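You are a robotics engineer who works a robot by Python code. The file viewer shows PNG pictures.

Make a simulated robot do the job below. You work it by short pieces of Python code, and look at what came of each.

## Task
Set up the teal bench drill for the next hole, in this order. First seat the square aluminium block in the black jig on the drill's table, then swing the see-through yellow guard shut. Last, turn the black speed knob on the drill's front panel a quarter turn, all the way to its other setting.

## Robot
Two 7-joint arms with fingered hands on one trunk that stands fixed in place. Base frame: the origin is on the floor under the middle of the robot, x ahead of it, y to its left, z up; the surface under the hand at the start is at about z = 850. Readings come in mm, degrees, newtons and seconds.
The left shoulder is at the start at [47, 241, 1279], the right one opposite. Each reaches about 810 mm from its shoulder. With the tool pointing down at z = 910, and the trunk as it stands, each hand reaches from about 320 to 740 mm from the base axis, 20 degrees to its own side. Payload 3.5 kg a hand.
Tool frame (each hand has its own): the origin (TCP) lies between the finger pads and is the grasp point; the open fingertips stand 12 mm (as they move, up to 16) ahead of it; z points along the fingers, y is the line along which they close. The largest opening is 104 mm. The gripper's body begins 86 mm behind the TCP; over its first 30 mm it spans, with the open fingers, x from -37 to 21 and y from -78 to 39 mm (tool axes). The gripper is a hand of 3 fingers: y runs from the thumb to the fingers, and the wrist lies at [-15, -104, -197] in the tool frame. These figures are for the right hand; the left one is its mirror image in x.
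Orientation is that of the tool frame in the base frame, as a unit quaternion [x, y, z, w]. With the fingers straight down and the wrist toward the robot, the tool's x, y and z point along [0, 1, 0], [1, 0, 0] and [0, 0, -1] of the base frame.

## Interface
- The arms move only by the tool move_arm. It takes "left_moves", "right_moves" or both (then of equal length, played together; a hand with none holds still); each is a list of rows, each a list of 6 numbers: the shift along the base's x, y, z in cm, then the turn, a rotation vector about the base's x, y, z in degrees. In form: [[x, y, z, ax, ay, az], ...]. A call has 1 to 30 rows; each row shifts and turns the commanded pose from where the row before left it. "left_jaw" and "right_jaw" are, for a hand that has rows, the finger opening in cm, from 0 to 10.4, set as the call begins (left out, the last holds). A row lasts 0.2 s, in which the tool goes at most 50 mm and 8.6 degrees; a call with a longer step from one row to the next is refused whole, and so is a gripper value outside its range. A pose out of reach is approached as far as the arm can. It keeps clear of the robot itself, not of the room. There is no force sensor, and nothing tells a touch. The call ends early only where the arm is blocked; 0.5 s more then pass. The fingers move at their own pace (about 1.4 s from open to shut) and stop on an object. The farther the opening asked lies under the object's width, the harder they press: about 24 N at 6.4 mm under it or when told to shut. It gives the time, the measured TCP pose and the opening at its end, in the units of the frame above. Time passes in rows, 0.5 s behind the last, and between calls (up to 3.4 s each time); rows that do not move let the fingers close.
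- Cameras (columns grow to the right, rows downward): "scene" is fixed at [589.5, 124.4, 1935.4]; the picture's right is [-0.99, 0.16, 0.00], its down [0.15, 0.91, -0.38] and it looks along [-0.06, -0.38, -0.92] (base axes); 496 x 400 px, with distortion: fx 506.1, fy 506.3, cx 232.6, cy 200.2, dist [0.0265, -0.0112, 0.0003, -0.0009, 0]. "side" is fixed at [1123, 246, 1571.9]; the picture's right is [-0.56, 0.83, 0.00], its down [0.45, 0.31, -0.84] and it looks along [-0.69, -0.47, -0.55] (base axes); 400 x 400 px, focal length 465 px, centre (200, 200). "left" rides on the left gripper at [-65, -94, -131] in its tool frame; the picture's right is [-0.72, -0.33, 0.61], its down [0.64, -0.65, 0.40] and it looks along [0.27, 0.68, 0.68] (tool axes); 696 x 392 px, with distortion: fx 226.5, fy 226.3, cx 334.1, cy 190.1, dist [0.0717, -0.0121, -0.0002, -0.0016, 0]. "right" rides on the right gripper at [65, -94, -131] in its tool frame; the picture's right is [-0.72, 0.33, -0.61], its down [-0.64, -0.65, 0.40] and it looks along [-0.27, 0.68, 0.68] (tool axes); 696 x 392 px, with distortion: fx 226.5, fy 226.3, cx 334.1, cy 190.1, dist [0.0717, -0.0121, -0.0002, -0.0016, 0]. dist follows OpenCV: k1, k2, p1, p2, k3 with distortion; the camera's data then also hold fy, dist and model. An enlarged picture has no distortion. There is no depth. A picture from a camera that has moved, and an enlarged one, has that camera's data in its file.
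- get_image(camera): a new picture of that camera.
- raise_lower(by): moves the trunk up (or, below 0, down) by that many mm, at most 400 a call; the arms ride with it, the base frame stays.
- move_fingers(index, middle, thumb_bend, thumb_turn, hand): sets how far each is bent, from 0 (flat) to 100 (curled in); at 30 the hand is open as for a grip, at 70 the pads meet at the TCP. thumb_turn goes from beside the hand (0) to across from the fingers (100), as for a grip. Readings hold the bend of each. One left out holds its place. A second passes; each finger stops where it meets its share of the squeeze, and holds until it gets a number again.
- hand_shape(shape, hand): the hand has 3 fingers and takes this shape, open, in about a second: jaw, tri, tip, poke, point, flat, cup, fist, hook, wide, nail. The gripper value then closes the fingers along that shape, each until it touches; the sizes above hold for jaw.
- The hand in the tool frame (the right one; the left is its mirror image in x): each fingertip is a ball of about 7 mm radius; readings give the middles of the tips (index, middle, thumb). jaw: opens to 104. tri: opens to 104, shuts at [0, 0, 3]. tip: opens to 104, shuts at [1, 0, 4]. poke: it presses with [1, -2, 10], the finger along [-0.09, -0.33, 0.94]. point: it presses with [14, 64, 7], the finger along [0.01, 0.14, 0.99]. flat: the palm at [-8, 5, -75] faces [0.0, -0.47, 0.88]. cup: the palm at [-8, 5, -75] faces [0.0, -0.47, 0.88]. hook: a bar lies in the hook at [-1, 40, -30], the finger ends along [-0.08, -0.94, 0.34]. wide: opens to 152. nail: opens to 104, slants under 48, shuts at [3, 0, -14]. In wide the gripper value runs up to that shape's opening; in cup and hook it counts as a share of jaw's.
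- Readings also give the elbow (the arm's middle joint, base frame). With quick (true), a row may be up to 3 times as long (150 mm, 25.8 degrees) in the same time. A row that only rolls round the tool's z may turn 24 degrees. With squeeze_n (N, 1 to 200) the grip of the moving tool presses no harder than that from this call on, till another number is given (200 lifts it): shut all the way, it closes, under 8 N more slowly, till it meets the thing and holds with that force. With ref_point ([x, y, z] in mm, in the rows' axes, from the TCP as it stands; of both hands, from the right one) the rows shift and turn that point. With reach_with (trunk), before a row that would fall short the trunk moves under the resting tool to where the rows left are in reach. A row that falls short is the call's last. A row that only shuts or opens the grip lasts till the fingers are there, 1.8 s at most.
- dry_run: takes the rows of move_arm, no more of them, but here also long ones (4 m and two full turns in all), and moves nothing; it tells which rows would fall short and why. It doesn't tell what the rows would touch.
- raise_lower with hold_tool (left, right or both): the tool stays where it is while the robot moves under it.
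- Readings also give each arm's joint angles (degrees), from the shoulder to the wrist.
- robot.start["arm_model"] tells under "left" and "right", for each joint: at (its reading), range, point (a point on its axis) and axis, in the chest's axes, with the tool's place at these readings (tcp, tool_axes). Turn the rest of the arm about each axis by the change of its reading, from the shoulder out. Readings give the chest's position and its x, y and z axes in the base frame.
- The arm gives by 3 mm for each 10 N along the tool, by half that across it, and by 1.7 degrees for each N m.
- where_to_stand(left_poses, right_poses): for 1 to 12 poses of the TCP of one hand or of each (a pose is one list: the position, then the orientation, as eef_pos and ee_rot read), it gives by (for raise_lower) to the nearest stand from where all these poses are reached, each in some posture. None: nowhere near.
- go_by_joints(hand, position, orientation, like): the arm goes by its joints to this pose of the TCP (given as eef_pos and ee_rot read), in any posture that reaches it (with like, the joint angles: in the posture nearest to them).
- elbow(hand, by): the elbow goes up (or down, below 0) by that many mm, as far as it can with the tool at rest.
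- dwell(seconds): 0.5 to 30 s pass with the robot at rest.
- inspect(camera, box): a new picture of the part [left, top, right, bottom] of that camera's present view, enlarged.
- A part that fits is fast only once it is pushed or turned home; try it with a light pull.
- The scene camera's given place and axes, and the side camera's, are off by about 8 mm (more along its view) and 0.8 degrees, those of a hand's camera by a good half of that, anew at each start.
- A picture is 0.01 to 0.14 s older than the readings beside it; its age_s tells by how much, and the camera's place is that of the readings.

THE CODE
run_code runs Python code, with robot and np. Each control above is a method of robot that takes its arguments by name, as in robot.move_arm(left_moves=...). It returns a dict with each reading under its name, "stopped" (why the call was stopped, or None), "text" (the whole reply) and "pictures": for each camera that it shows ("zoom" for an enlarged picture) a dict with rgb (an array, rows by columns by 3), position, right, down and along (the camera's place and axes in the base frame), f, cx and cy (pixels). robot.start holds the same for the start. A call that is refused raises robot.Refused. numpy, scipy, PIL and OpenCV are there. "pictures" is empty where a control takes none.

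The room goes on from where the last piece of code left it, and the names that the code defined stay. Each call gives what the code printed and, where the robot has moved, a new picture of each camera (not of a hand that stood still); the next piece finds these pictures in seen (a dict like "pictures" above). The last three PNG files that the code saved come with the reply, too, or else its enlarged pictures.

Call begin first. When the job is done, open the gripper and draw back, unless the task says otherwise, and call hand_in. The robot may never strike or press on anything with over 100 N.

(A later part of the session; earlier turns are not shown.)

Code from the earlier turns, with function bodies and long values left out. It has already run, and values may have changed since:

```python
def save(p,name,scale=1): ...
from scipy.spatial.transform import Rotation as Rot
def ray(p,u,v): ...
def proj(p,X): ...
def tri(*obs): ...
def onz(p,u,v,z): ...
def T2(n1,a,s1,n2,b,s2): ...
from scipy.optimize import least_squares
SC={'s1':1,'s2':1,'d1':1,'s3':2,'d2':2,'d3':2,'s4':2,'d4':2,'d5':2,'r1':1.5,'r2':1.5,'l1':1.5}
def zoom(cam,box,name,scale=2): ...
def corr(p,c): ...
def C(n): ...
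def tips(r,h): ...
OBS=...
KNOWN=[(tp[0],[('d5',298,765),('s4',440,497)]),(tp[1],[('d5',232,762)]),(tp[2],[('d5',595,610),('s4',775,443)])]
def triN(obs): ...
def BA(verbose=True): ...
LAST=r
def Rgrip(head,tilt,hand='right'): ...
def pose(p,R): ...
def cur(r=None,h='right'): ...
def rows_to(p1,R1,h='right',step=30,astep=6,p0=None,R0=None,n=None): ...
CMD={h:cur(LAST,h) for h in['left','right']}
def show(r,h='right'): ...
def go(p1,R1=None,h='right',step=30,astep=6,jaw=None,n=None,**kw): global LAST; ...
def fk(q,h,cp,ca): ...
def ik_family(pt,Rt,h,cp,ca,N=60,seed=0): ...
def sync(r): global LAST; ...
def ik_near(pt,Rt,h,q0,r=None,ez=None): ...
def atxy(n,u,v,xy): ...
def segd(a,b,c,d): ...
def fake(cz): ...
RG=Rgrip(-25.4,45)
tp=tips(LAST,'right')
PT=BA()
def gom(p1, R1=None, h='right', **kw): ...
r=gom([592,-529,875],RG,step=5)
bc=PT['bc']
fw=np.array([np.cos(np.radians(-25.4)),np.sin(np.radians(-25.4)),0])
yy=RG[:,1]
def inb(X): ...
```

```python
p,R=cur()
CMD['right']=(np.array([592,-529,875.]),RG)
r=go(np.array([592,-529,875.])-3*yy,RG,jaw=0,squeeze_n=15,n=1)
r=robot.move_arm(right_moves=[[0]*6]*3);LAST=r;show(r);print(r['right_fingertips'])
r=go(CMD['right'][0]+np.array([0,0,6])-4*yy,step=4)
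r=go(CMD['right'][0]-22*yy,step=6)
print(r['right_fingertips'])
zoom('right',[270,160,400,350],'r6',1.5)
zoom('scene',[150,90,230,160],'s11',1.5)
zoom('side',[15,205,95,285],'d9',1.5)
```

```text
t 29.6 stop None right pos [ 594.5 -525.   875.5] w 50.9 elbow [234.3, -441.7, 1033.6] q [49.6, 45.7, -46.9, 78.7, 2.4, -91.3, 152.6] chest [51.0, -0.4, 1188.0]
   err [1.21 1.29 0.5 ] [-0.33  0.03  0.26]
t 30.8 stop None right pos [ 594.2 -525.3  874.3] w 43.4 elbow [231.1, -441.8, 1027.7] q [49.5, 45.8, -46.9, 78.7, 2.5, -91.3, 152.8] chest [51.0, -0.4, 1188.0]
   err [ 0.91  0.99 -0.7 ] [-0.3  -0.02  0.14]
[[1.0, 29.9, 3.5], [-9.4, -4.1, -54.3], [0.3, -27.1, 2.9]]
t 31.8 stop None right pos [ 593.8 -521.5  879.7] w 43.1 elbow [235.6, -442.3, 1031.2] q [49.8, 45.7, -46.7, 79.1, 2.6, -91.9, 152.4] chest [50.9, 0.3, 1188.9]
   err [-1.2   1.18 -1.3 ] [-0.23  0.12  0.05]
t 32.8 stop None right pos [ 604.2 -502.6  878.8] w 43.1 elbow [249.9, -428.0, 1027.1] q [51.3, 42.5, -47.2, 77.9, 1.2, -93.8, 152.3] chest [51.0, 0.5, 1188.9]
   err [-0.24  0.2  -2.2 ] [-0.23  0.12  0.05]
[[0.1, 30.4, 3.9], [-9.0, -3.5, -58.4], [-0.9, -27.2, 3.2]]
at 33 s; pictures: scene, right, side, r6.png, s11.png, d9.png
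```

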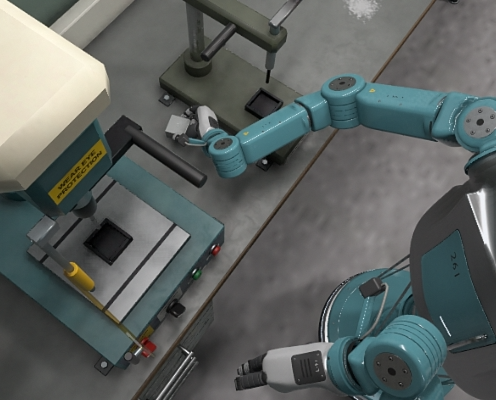

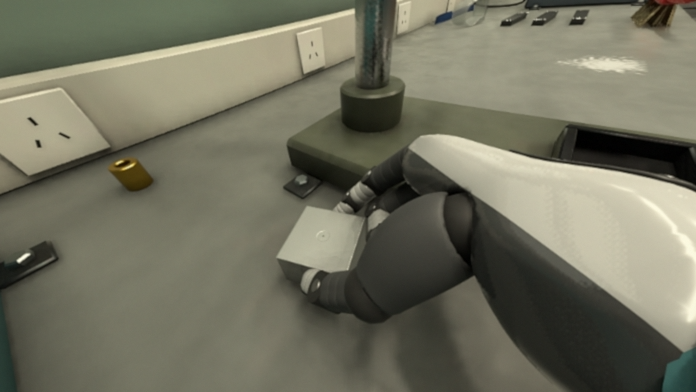

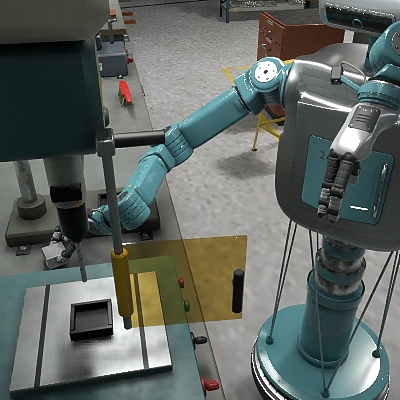

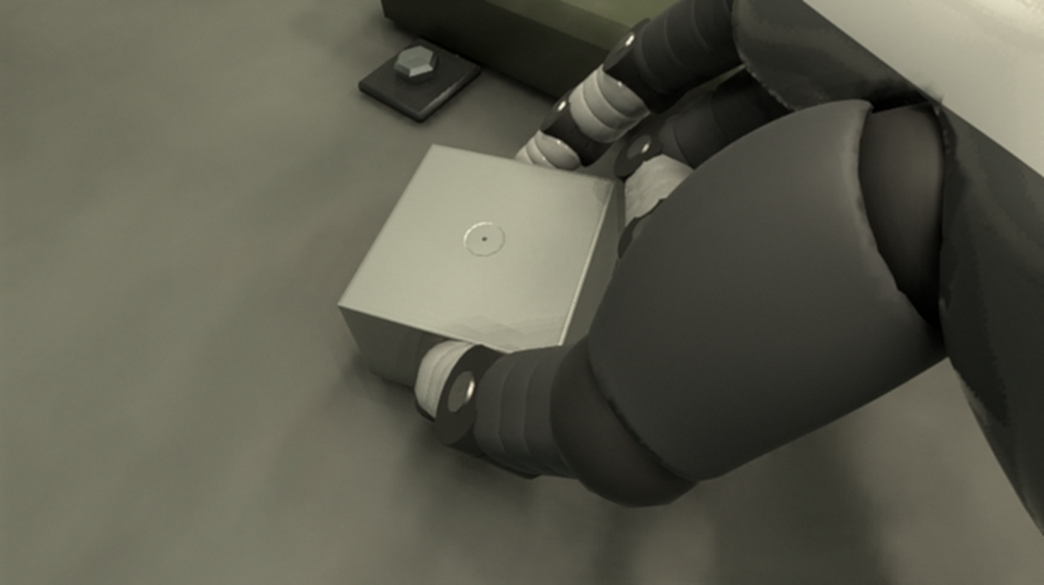

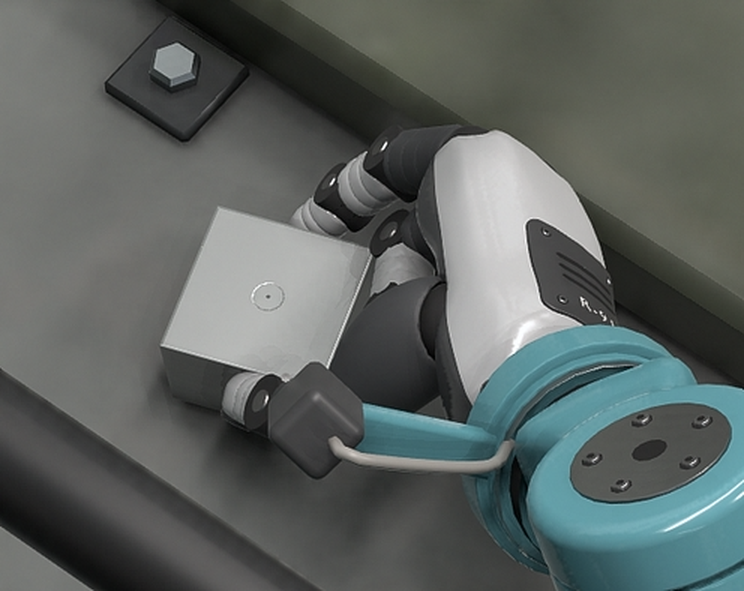

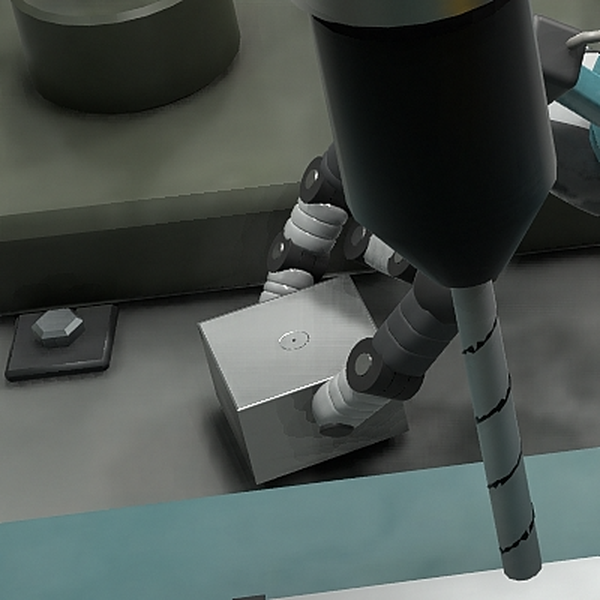

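```python
def blockfit(obs,x0,W=47.6,H=29.5):
    # obs: (corner index, name,u,v); corners 0..3 top (b1..b4), 4..7 bottom, 8 centre; local x=fwd, y=left, origin top centre
    L=np.array([[1,-1,0],[-1,-1,0],[-1,1,0],[1,1,0]])*W/2;L=np.vstack([L,L-[0,0,H],[[0,0,0]]])
    def f(x):
        R=Rot.from_euler('ZYX',x[3:],degrees=True).as_matrix();r=[]
        for i,n,u,v in obs:
            X=x[:3]+R@L[i];p=C(n);dd=(X-p['position'])@p['along']
            r+=list((proj(p,X)-np.array([u,v])/SC[n])*dd/p['f'])
        return np.array(r)
    so=least_squares(f,x0);return so.x,np.sqrt(np.mean(so.fun**2))
obs=[(0,'r6',434,144),(1,'r6',615,180),(3,'r6',338,305),(8,'r6',484,239),(7,'r6',369,372),
(0,'s11',218,206),(1,'s11',374,249),(3,'s11',160,344),(8,'s11',268,297),(7,'s11',169,395),
(0,'d9',197,324),(1,'d9',346,274),(3,'d9',238,410),(8,'d9',294,341),(7,'d9',257,484),(6,'d9',410,428)]
x,e=blockfit(obs,[605,-505,885,-25,0,0]);print(x,e)
Rb=Rot.from_euler('ZYX',x[3:],degrees=True).as_matrix()
print('tips in block',(tips(LAST,'right')-x[:3])@Rb)
print('thumb seen',(triN([('s11',240,400),('d9',335,408)])[0]-x[:3])@Rb)
```

```text
[ 605.93 -505.9   886.05  -25.6     1.03    0.43] 0.8208836798731698
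tips in block [[  0.15 -28.25  -9.59]
 [-51.14   5.87  26.72]
 [ -1.3   29.34 -10.52]]
thumb seen [-2.29 30.2  -5.94]
at 33 s; pictures: none, as the robot has not moved
```

```python
pT=CMD['right'][0].copy()
r=go(pT+[0,0,15],RG,step=8,jaw=0,squeeze_n=24)
r=go([575,-465,950],Rgrip(-20,45),step=15)
r=go([560,-420,1000],Rgrip(0,45),step=15,astep=4)
print(r['right_fingertips'])
q0=np.array(r['right_joint angles'])
J0=np.array([767.5,-204.5,0]);fd=np.array([np.cos(np.radians(134.6)),np.sin(np.radians(134.6)),0]);ld=np.array([np.cos(np.radians(44.6)),np.sin(np.radians(44.6)),0])
def D(f,l,z): return J0+f*fd+l*ld+np.array([0,0,z])
def toD(X): d=np.asarray(X)-J0;return np.array([d@fd,d@ld,d[2]])
for cz in [1189,1093]:
  for l in[-250,-150,0]:
    for ez in [1100,1050]:
        q,pts,c=ik_near(D(0,l,1026),Rgrip(44.6,45),'right',q0,r=fake(cz),ez=ez);print(cz,l,ez,q.round(),toD(pts[3]).round(),toD(pts[5]).round(),round(c,2))
print(toD(cur()[0]))
```

```text
t 33.6 stop None right pos [ 603.9 -502.3  894.3] w 40.2 elbow [246.9, -430.2, 1031.1] q [52.0, 43.1, -46.5, 79.6, 1.5, -95.5, 151.0] chest [51.0, 0.4, 1188.9]
   err [-0.54  0.5  -1.7 ] [-0.19  0.07 -0.08]
t 35.0 stop None right pos [ 573.1 -464.2  948.1] w 40.0 elbow [228.3, -454.3, 1042.7] q [51.3, 49.5, -45.3, 99.6, 5.6, -106.1, 148.3] chest [50.9, -0.7, 1188.0]
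   err [-1.9  0.8 -1.9] [-0.23 -0.12 -0.28]
t 36.5 stop None right pos [ 559.  -418.7  998. ] w 40.7 elbow [200.0, -488.9, 1068.4] q [48.9, 59.3, -40.9, 117.6, 14.4, -99.7, 138.9] chest [51.0, -0.8, 1188.0]
   err [-1.   1.3 -2. ] [ 0.04 -0.18 -0.11]
[[1.3, 29.5, 4.0], [-9.2, -2.3, -58.9], [-1.8, -25.7, 2.5]]
1189 -250 1100 [ 40.  70. -25. 111.  45. -56.  97.] [ 205. -656. 1100.] [ 104. -400. 1155.] 0.02
1189 -250 1050 [ 32.  59.  -9. 111.  43. -64.  87.] [ 216. -634. 1050.] [ 104. -400. 1155.] 0.03
1189 -150 1100 [ 66.  56. -51. 100.  38. -59. 103.] [ 174. -566. 1100.] [ 104. -300. 1155.] 0.02
1189 -150 1050 [ 54.  47. -31. 100.  33. -67.  91.] [ 191. -545. 1050.] [ 104. -300. 1155.] 0.02
1189 0 1100 [ 78.  27. -55.  68.  30. -58.  98.] [ 191. -411. 1100.] [ 104. -150. 1155.] 0.04
1189 0 1050 [ 66.  15. -26.  68.  14. -65.  80.] [ 229. -378. 1050.] [ 104. -150. 1155.] 0.04
1093 -250 1100 [113.  84. -87. 116.  61. -56. 102.] [ 186. -662. 1100.] [ 104. -400. 1155.] 0.06
1093 -250 1050 [ 59.  77. -26. 116.  58. -66.  96.] [ 180. -648. 1050.] [ 104. -400. 1155.] 0.02
1093 -150 1100 [106.  65. -81. 106.  54. -62. 110.] [ 146. -571. 1100.] [ 104. -300. 1155.] 0.04
1093 -150 1050 [ 85.  60. -52. 106.  49. -71. 102.] [ 145. -556. 1050.] [ 104. -300. 1155.] 0.02
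1093 0 1100 [105.  36. -79.  78.  48. -62. 109.] [ 147. -421. 1100.] [ 104. -150. 1155.] 0.05
1093 0 1050 [ 92.  32. -57.  78.  38. -70.  99.] [ 154. -405. 1050.] [ 104. -150. 1155.] 0.03
[  -6.12 -298.86  998.  ]
at 37 s; pictures: scene, right, side
```

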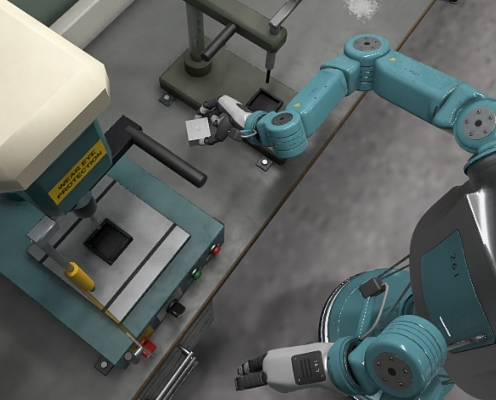

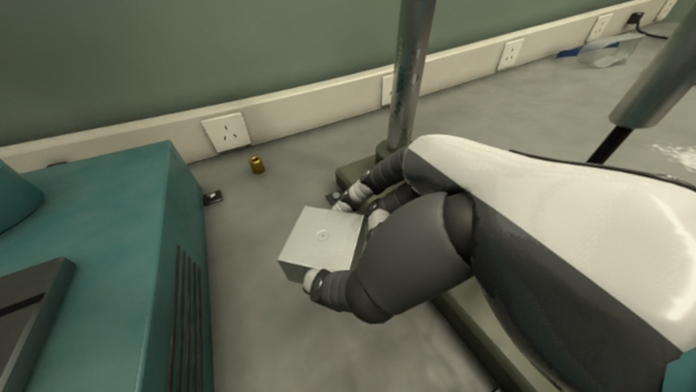

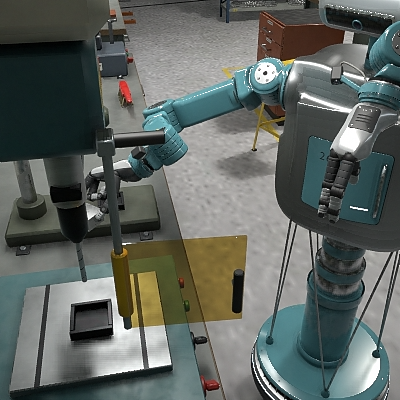

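```python
RJ=Rgrip(44.8,45)
r=go(D(15,-230,1030),Rgrip(14,45),step=15,astep=4)
r=go(D(15,-140,1030),Rgrip(38,45),step=15,astep=4)
r=go(D(0,-85,1030),RJ,step=15,astep=4)
zoom('side',[70,110,220,260],'d10',2)
zoom('scene',[100,110,280,250],'s12',1.5)
```

```text
t 38.2 stop None right pos [ 591.4 -354.3 1028.3] w 40.8 elbow [228.7, -473.3, 1071.9] q [56.0, 54.2, -42.7, 116.8, 17.8, -95.1, 128.6] chest [50.6, -0.4, 1188.6]
   err [-1.8   1.01 -1.7 ] [-0.21 -0.19  0.08]
t 40.2 stop None right pos [ 655.8 -291.2 1028.2] w 40.1 elbow [251.9, -455.2, 1072.6] q [61.5, 48.9, -45.0, 102.6, 28.0, -71.4, 108.4] chest [50.5, -0.3, 1188.9]
   err [-1.48  0.92 -1.8 ] [-0.1   0.08 -0.01]
t 41.4 stop None right pos [ 707.  -262.9 1028.7] w 40.1 elbow [289.4, -420.1, 1076.8] q [67.3, 40.4, -46.4, 87.1, 32.4, -63.3, 96.6] chest [50.5, -0.3, 1188.9]
   err [ 0.02  1.28 -1.3 ] [0.28 0.2  0.14]
at 41 s; pictures: scene, right, side, d10.png, s12.png
```

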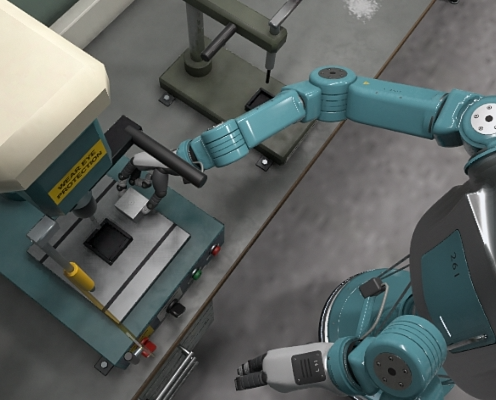

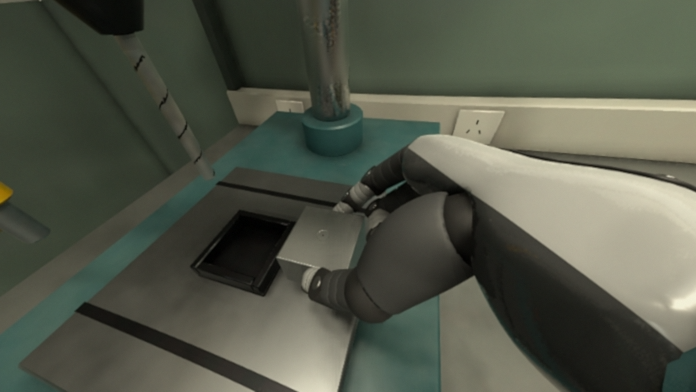

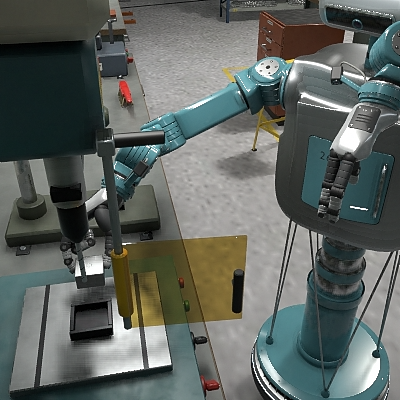

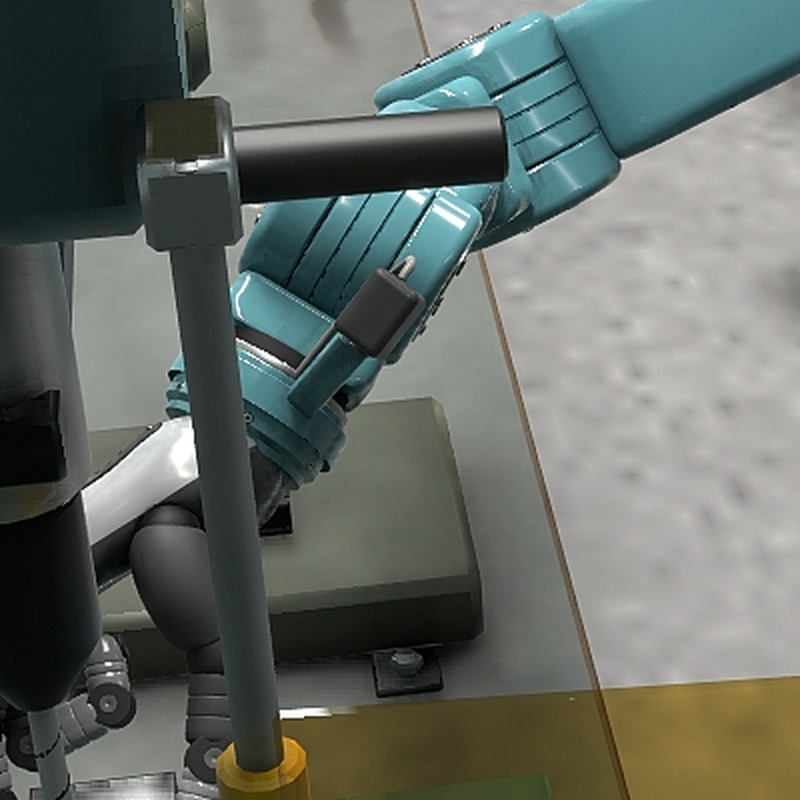

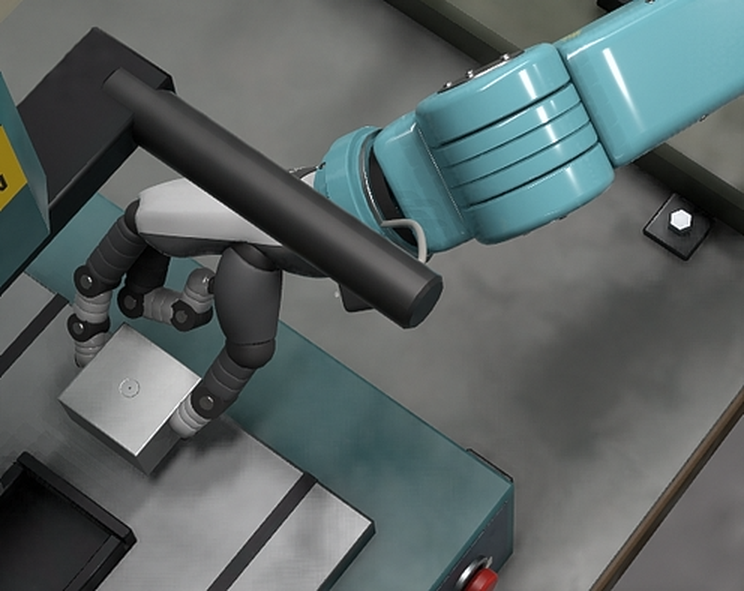

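```python
zoom('right',[180,180,380,310],'r7',1.5)
zoom('scene',[75,180,165,270],'s13',2)
zoom('side',[45,250,140,345],'d11',2)
```

```text
at 41 s; pictures: r7.png, s13.png, d11.png
```

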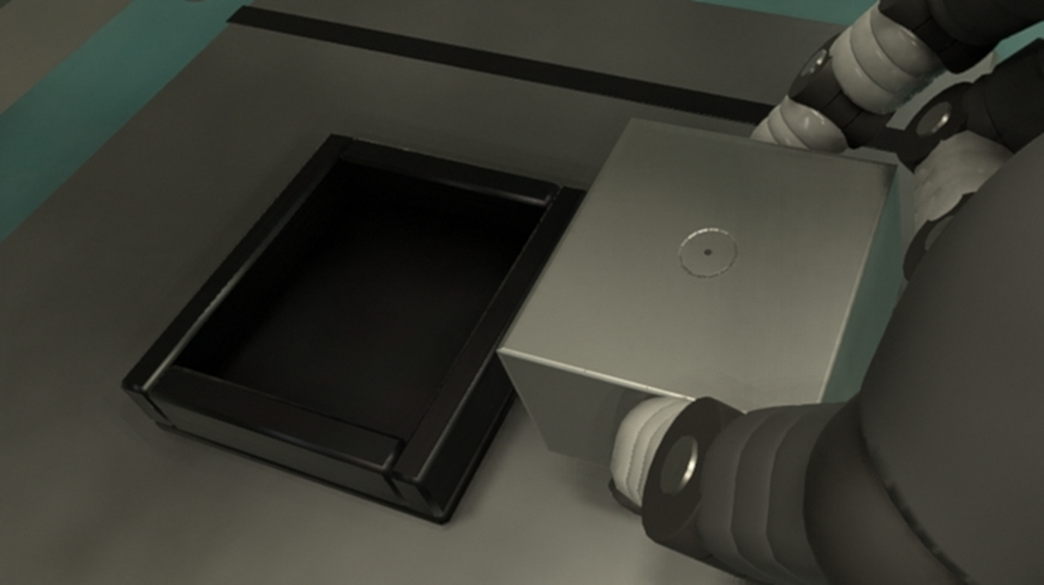

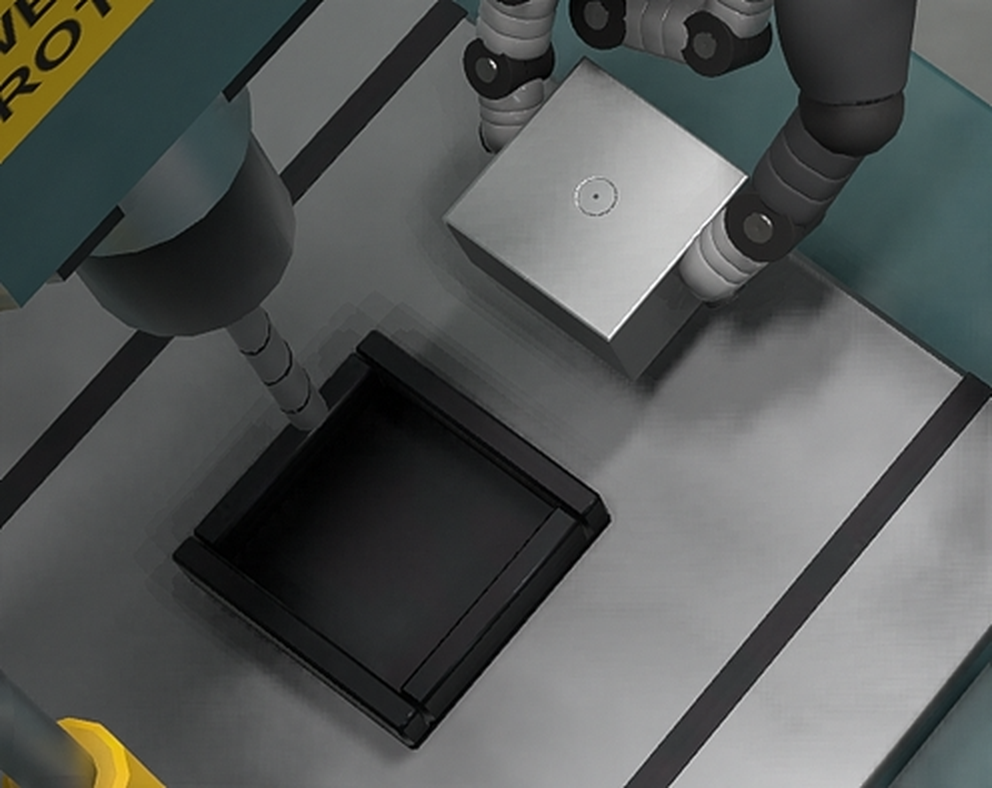

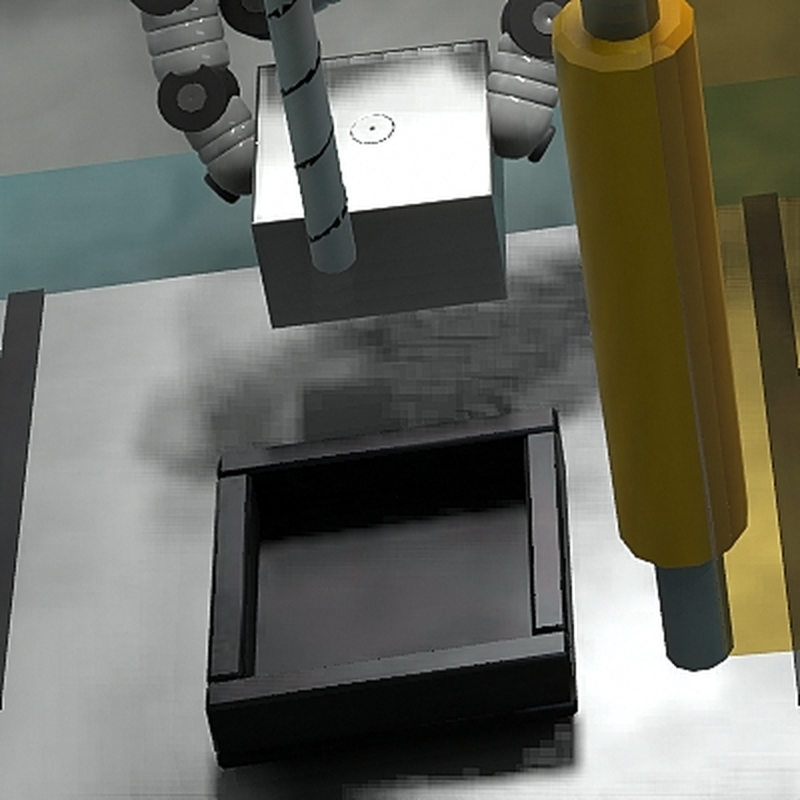

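```python
ob=[(0,'r7',631,118),(1,'r7',895,165),(3,'r7',499,349),(8,'r7',708,253),(7,'r7',549,450),
(0,'s13',443,219),(1,'s13',585,56),(2,'s13',748,177),(3,'s13',610,340),(8,'s13',596,197),(7,'s13',637,381),
(0,'d11',251,223),(1,'d11',258,67),(2,'d11',486,40),(3,'d11',492,196),(8,'d11',372,129),(4,'d11',272,328),(7,'d11',506,298)]
oj=[(0,'r7',332,135),(1,'r7',586,189),(2,'r7',418,481),(3,'r7',122,384),(6,'r7',444,523),(7,'r7',157,426),
(0,'s13',173,555),(1,'s13',374,330),(2,'s13',600,493),(3,'s13',404,727),(6,'s13',611,522),(7,'s13',415,750),
(0,'d11',207,686),(1,'d11',218,453),(2,'d11',557,409),(3,'d11',569,634),(4,'d11',220,768),(7,'d11',578,712)]
for H in[18,20,22]:
  for W in[66,67,68]:
    print(H,W,blockfit([o for o in oj if o[1]!='r7'],[767,-205,996,45,0,0],W=W,H=H))
for sel in[('r7','s13','d11'),('s13','d11'),('r7',)]:
    xb,e=blockfit([o for o in ob if o[1] in sel],[707,-263,1035,45,0,0]);xj,e2=blockfit([o for o in oj if o[1] in sel],[767,-205,996,45,0,0],W=67,H=20)
    print(sel,'blk',toD(xb[:3]),xb[3:],round(e,2),'jig',toD(xj[:3]),xj[3:],round(e2,2))
print('tcp',toD(cur()[0]),toD(CMD['right'][0]))
```

```text
18 66 (array([ 767.41, -205.  ,  995.72,   45.97,   -3.27,   -0.97]), np.float64(0.5463508133506801))
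18 67 (array([ 767.39, -205.18,  995.65,   46.06,   -4.1 ,   -0.81]), np.float64(0.4959229832253651))
18 68 (array([ 767.36, -205.35,  995.58,   46.15,   -4.94,   -0.66]), np.float64(0.7372926421718998))
20 66 (array([ 767.34, -205.08,  996.26,   46.08,   -3.57,   -1.12]), np.float64(0.4304361696228678))
20 67 (array([ 767.31, -205.26,  996.19,   46.18,   -4.41,   -0.99]), np.float64(0.45106449866284526))
20 68 (array([ 767.28, -205.44,  996.11,   46.28,   -5.25,   -0.86]), np.float64(0.7553277040798173))
22 66 (array([ 767.27, -205.14,  996.81,   46.19,   -3.76,   -1.3 ]), np.float64(0.6050552275387214))
22 67 (array([ 767.23, -205.33,  996.74,   46.3 ,   -4.61,   -1.19]), np.float64(0.6808572317397076))
22 68 (array([ 767.2 , -205.52,  996.66,   46.42,   -5.47,   -1.08]), np.float64(0.9531945291973))
('r7', 's13', 'd11') blk [  -0.1   -80.03 1034.17] [44.62  2.75 -0.17] 0.54 jig [ -1.08  -1.14 995.37] [45.62 -2.73 -0.04] 0.93
('s13', 'd11') blk [   0.32  -79.58 1034.37] [44.82  2.72 -0.16] 0.21 jig [ -0.41  -0.67 996.19] [46.18 -4.41 -0.99] 0.45
('r7',) blk [  -0.59  -80.99 1035.29] [45.19  2.11  0.01] 0.11 jig [ -2.68   0.46 993.16] [45.34 -0.95  1.1 ] 0.77
tcp [   0.9   -84.08 1028.7 ] [  -0.  -85. 1030.]
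at 41 s; pictures: none, as the robot has not moved
```

```python
RJ=Rgrip(45.2,47.5)
r=go(D(-0.8,-45,1028),RJ,step=10)
r=go(D(-0.8,-5.9,1028),RJ,step=8)
zoom('right',[240,185,380,320],'r8',1.5)
zoom('scene',[70,200,150,275],'s14',2)
zoom('side',[50,265,130,345],'d12',2)
```

```text
t 42.9 stop None right pos [ 734.6 -235.  1026.3] w 40.1 elbow [306.1, -391.8, 1079.5] q [69.5, 34.6, -48.6, 79.7, 29.6, -59.0, 98.1] chest [50.7, -0.3, 1188.8]
   err [-1.42  1.67 -1.7 ] [ 0.2   0.06 -0.12]
t 44.3 stop None right pos [ 763.3 -207.7 1025.6] w 40.1 elbow [332.2, -360.3, 1084.8] q [73.2, 27.0, -49.6, 69.5, 27.8, -56.9, 96.4] chest [50.8, -0.1, 1188.7]
   err [-0.56  1.51 -2.4 ] [ 0.2   0.06 -0.12]
at 44 s; pictures: scene, right, side, r8.png, s14.png, d12.png
```

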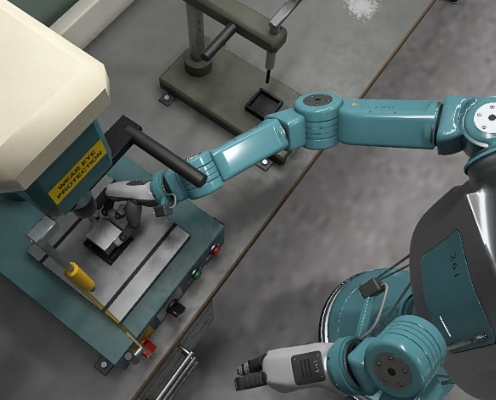

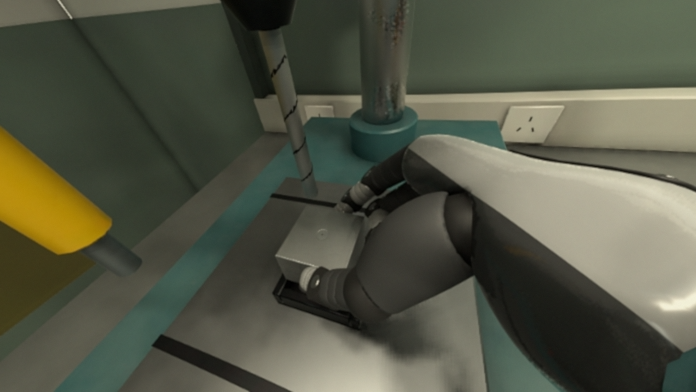

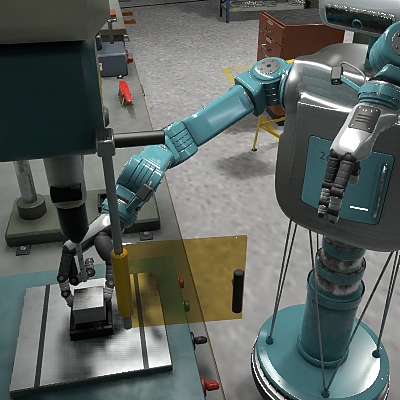

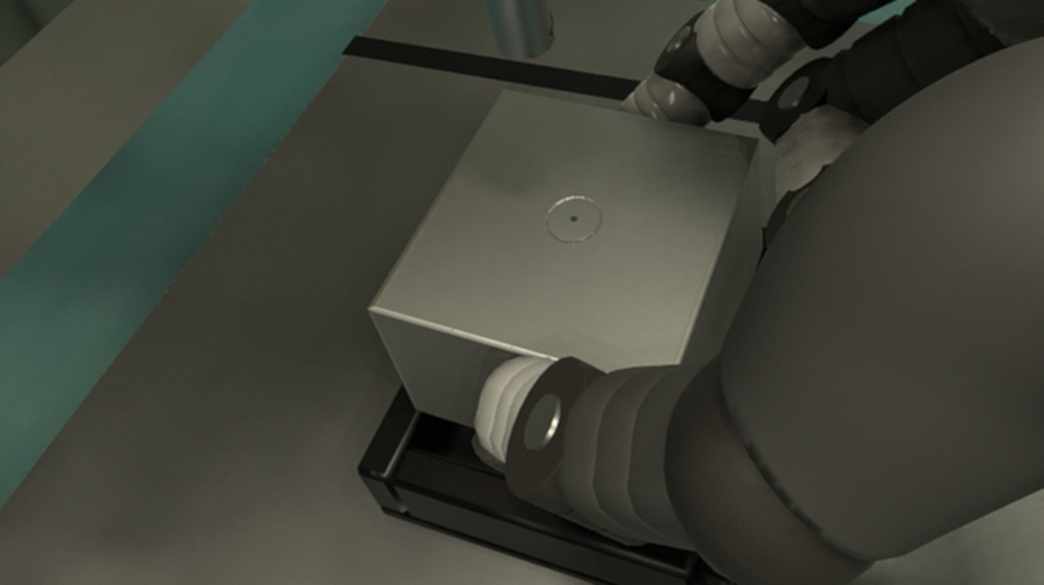

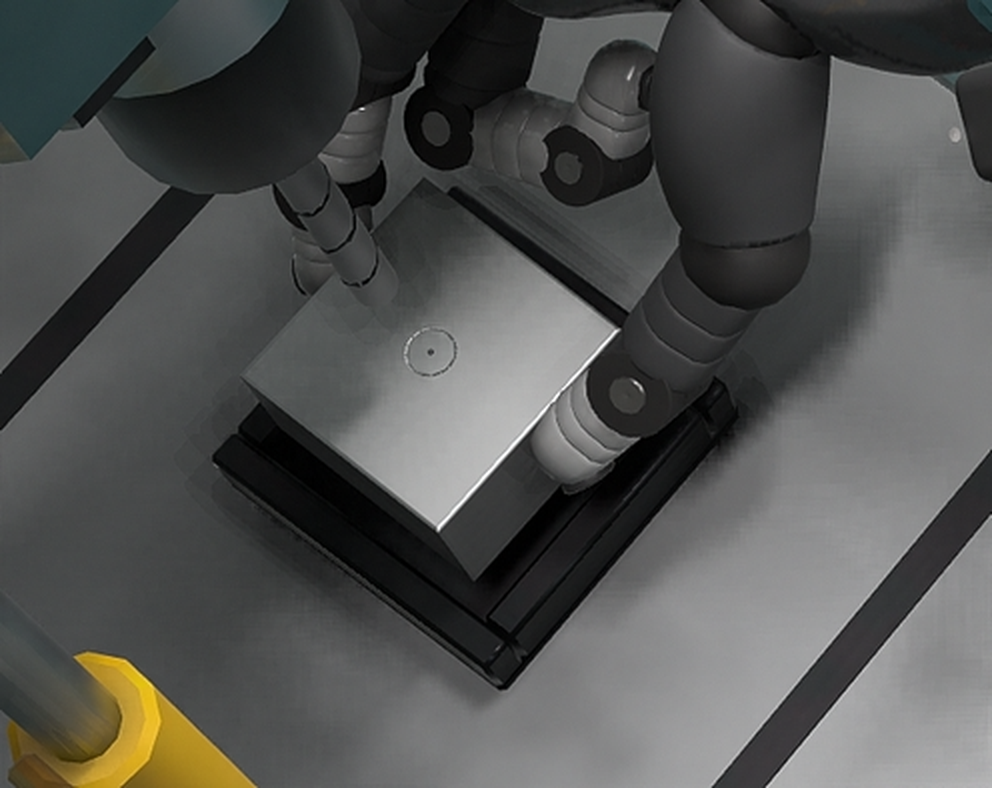

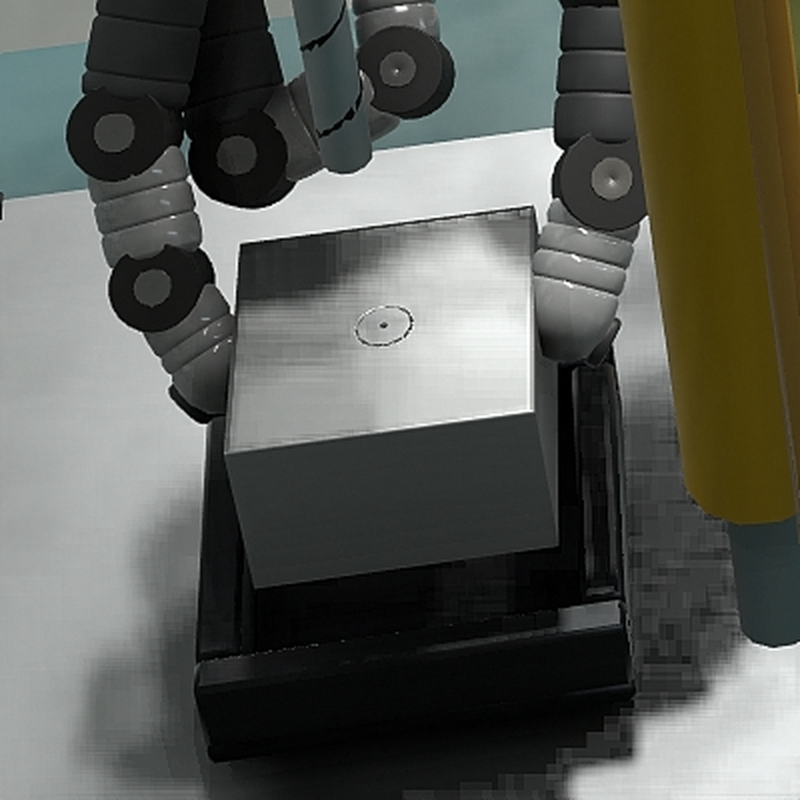

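```python
ob=[(0,'s14',241,376),(1,'s14',423,177),(3,'s14',439,531),(8,'s14',431,352),(7,'s14',475,582),
(0,'d12',225,454),(1,'d12',240,243),(2,'d12',533,207),(3,'d12',534,411),(8,'d12',384,326),(4,'d12',254,588),(7,'d12',557,545)]
xb,e=blockfit(ob,[767,-205,1033,45,0,0]);print(toD(xb[:3]),xb[3:],e)
# jig from its crisp base corners + inner rim
for nm,o in [('Cb',[('s14',502,689),('d12',633,697)]),('innerC',[('s3',487,605),('d2',587,503)]),('innerB',[('s3',690,373),('d2',575,268)]),('innerD',[('s3',245,422),('d2',238,555)]),('innerA',[('s3',447,193),('d2',245,315)]),('bit',[('s14',378,290),('d12',347,160)])]:
    X,e=triN(o);print(nm,toD(X),e)
```

```text
[  -0.14   -1.19 1033.32] [44.16 -0.63  0.75] 0.1501170813539772
Cb [ 32.65  33.17 978.35] [0.35 0.35]
innerC [ 26.91  25.86 993.52] [0.5 0.5]
innerB [ 26.69 -26.29 994.19] [0.21 0.21]
innerD [-28.02  26.38 993.32] [0.55 0.55]
innerA [-28.52 -25.72 994.13] [0.18 0.18]
bit [  -0.72    0.39 1070.45] [0.18 0.18]
at 44 s; pictures: none, as the robot has not moved
```

```python
RJ=Rgrip(45.7,47)
r=go(D(-1.4,-4.7,1024),RJ,step=3)
r=go(D(-1.4,-4.7,1011),RJ,step=3)
print(r['right_fingertips'])
zoom('right',[240,185,380,320],'r9',1.5)
zoom('scene',[70,200,150,275],'s15',2)
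zoom('side',[50,265,130,345],'d13',2)
```

```text
t 45.0 stop None right pos [ 764.  -207.6 1023.2] w 40.1 elbow [331.7, -356.9, 1083.1] q [73.1, 26.8, -49.8, 68.6, 28.0, -56.1, 95.5] chest [50.6, -0.3, 1188.7]
   err [-1.14  1.2  -0.8 ] [ 0.13 -0.13 -0.12]
t 46.3 stop None right pos [ 763.6 -207.8 1009.6] w 40.1 elbow [329.0, -357.3, 1077.6] q [71.8, 26.6, -49.8, 68.2, 27.0, -54.8, 96.0] chest [50.7, -0.2, 1188.7]
   err [-1.54  1.   -1.4 ] [ 0.13 -0.13 -0.12]
[[0.9, 30.4, 4.4], [-9.2, -2.3, -58.9], [1.0, -26.2, 2.8]]
at 46 s; pictures: scene, right, side, r9.png, s15.png, d13.png
```

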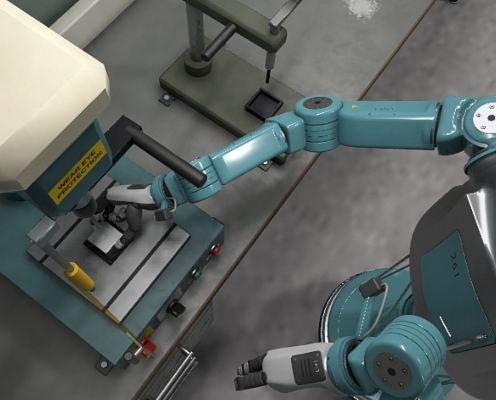

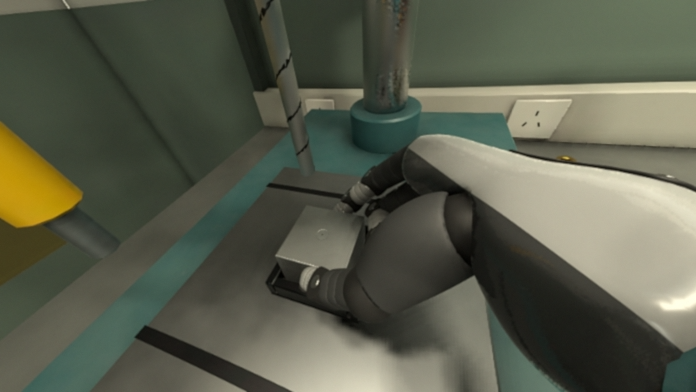

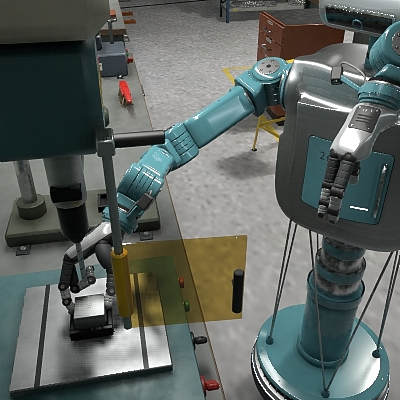

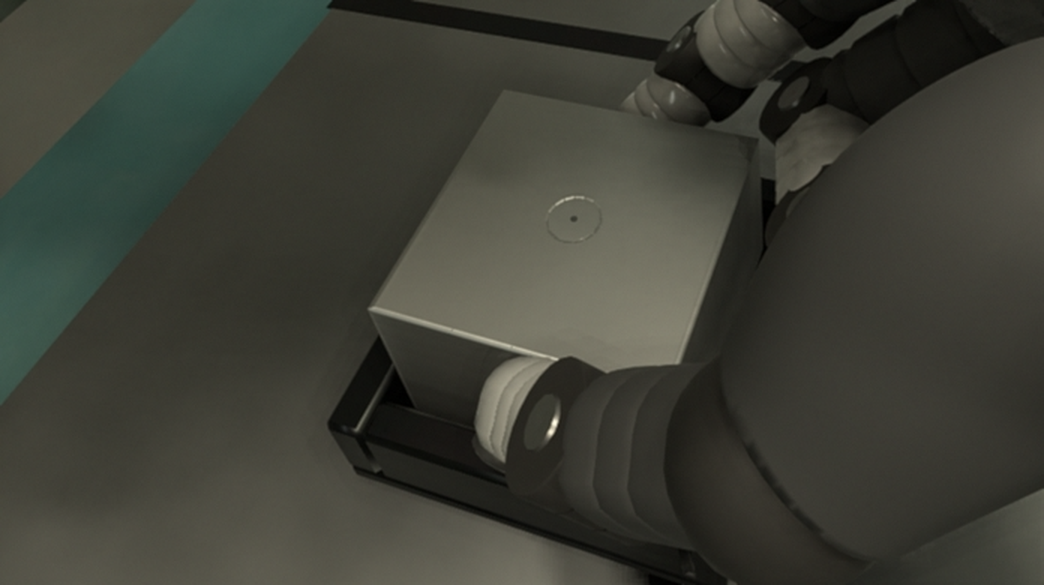

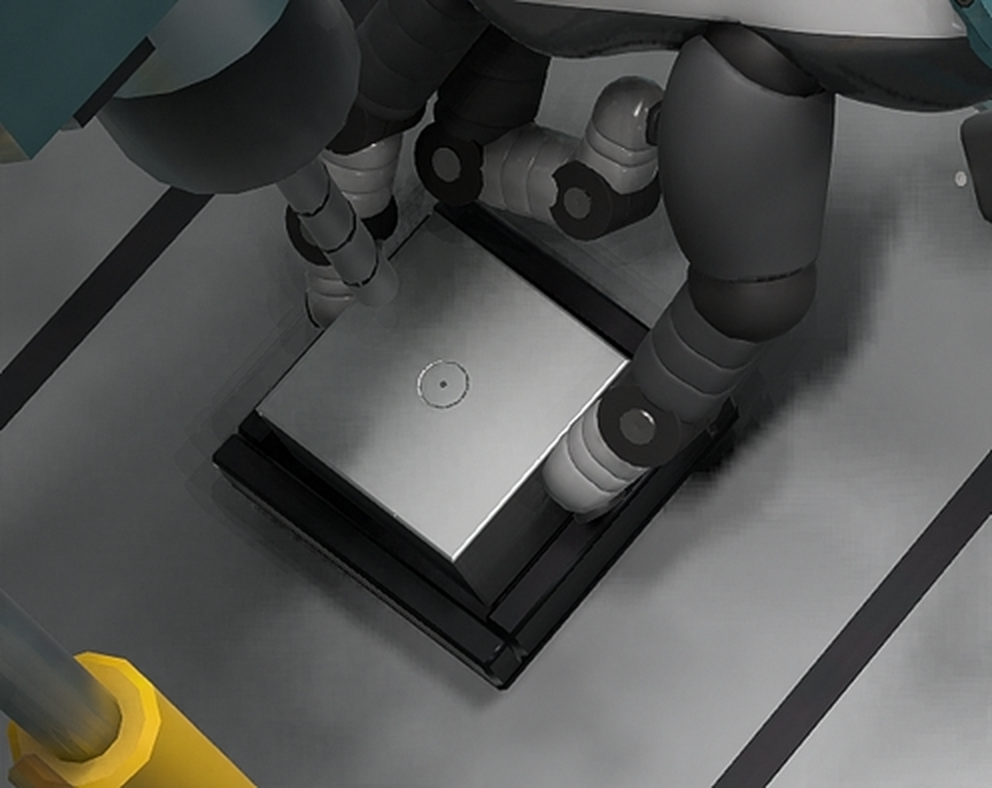

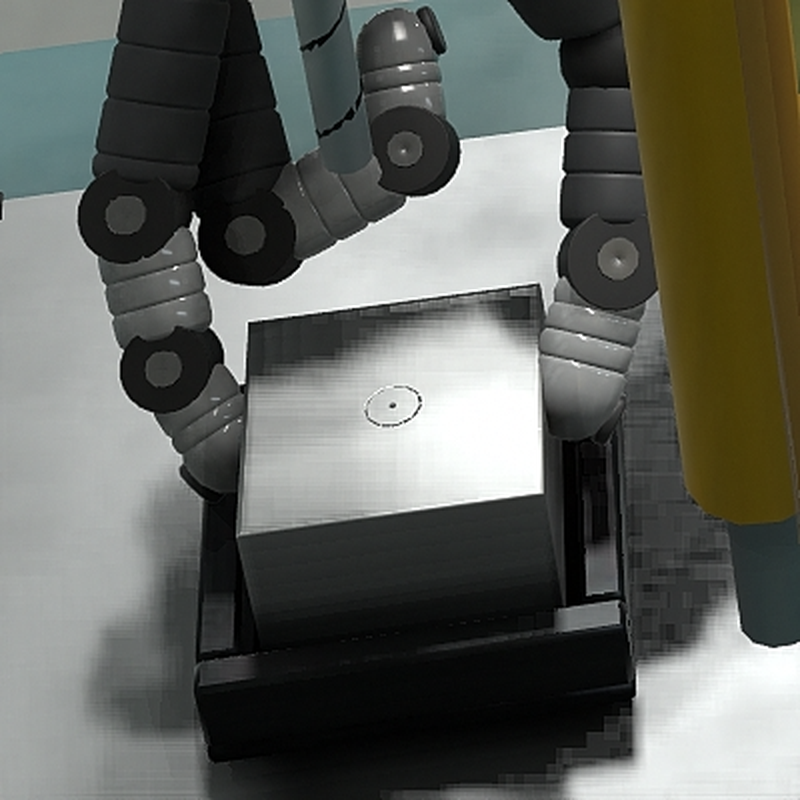

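```python
print('centre before',toD(triN([('s15',443,384),('d13',393,406)])[0]))
r=go(D(-1.4,-4.7,1003),RJ,step=2)
print(r['right_fingertips'])
zoom('right',[240,185,380,320],'r10',1.5)
zoom('scene',[70,200,150,275],'s16',2)
zoom('side',[50,265,130,345],'d14',2)
```

```text
centre before [  -0.82    0.12 1016.97]
t 47.4 stop None right pos [ 764.6 -207.9 1003.5] w 40.1 elbow [328.9, -354.3, 1074.8] q [71.2, 26.5, -49.7, 67.7, 26.6, -53.8, 96.0] chest [50.3, -0.1, 1188.8]
   err [-0.54  0.9   0.5 ] [ 0.15 -0.56 -0.04]
[[0.9, 30.4, 4.4], [-9.2, -2.3, -58.9], [1.0, -26.2, 2.8]]
at 47 s; pictures: scene, right, side, r10.png, s16.png, d14.png
```

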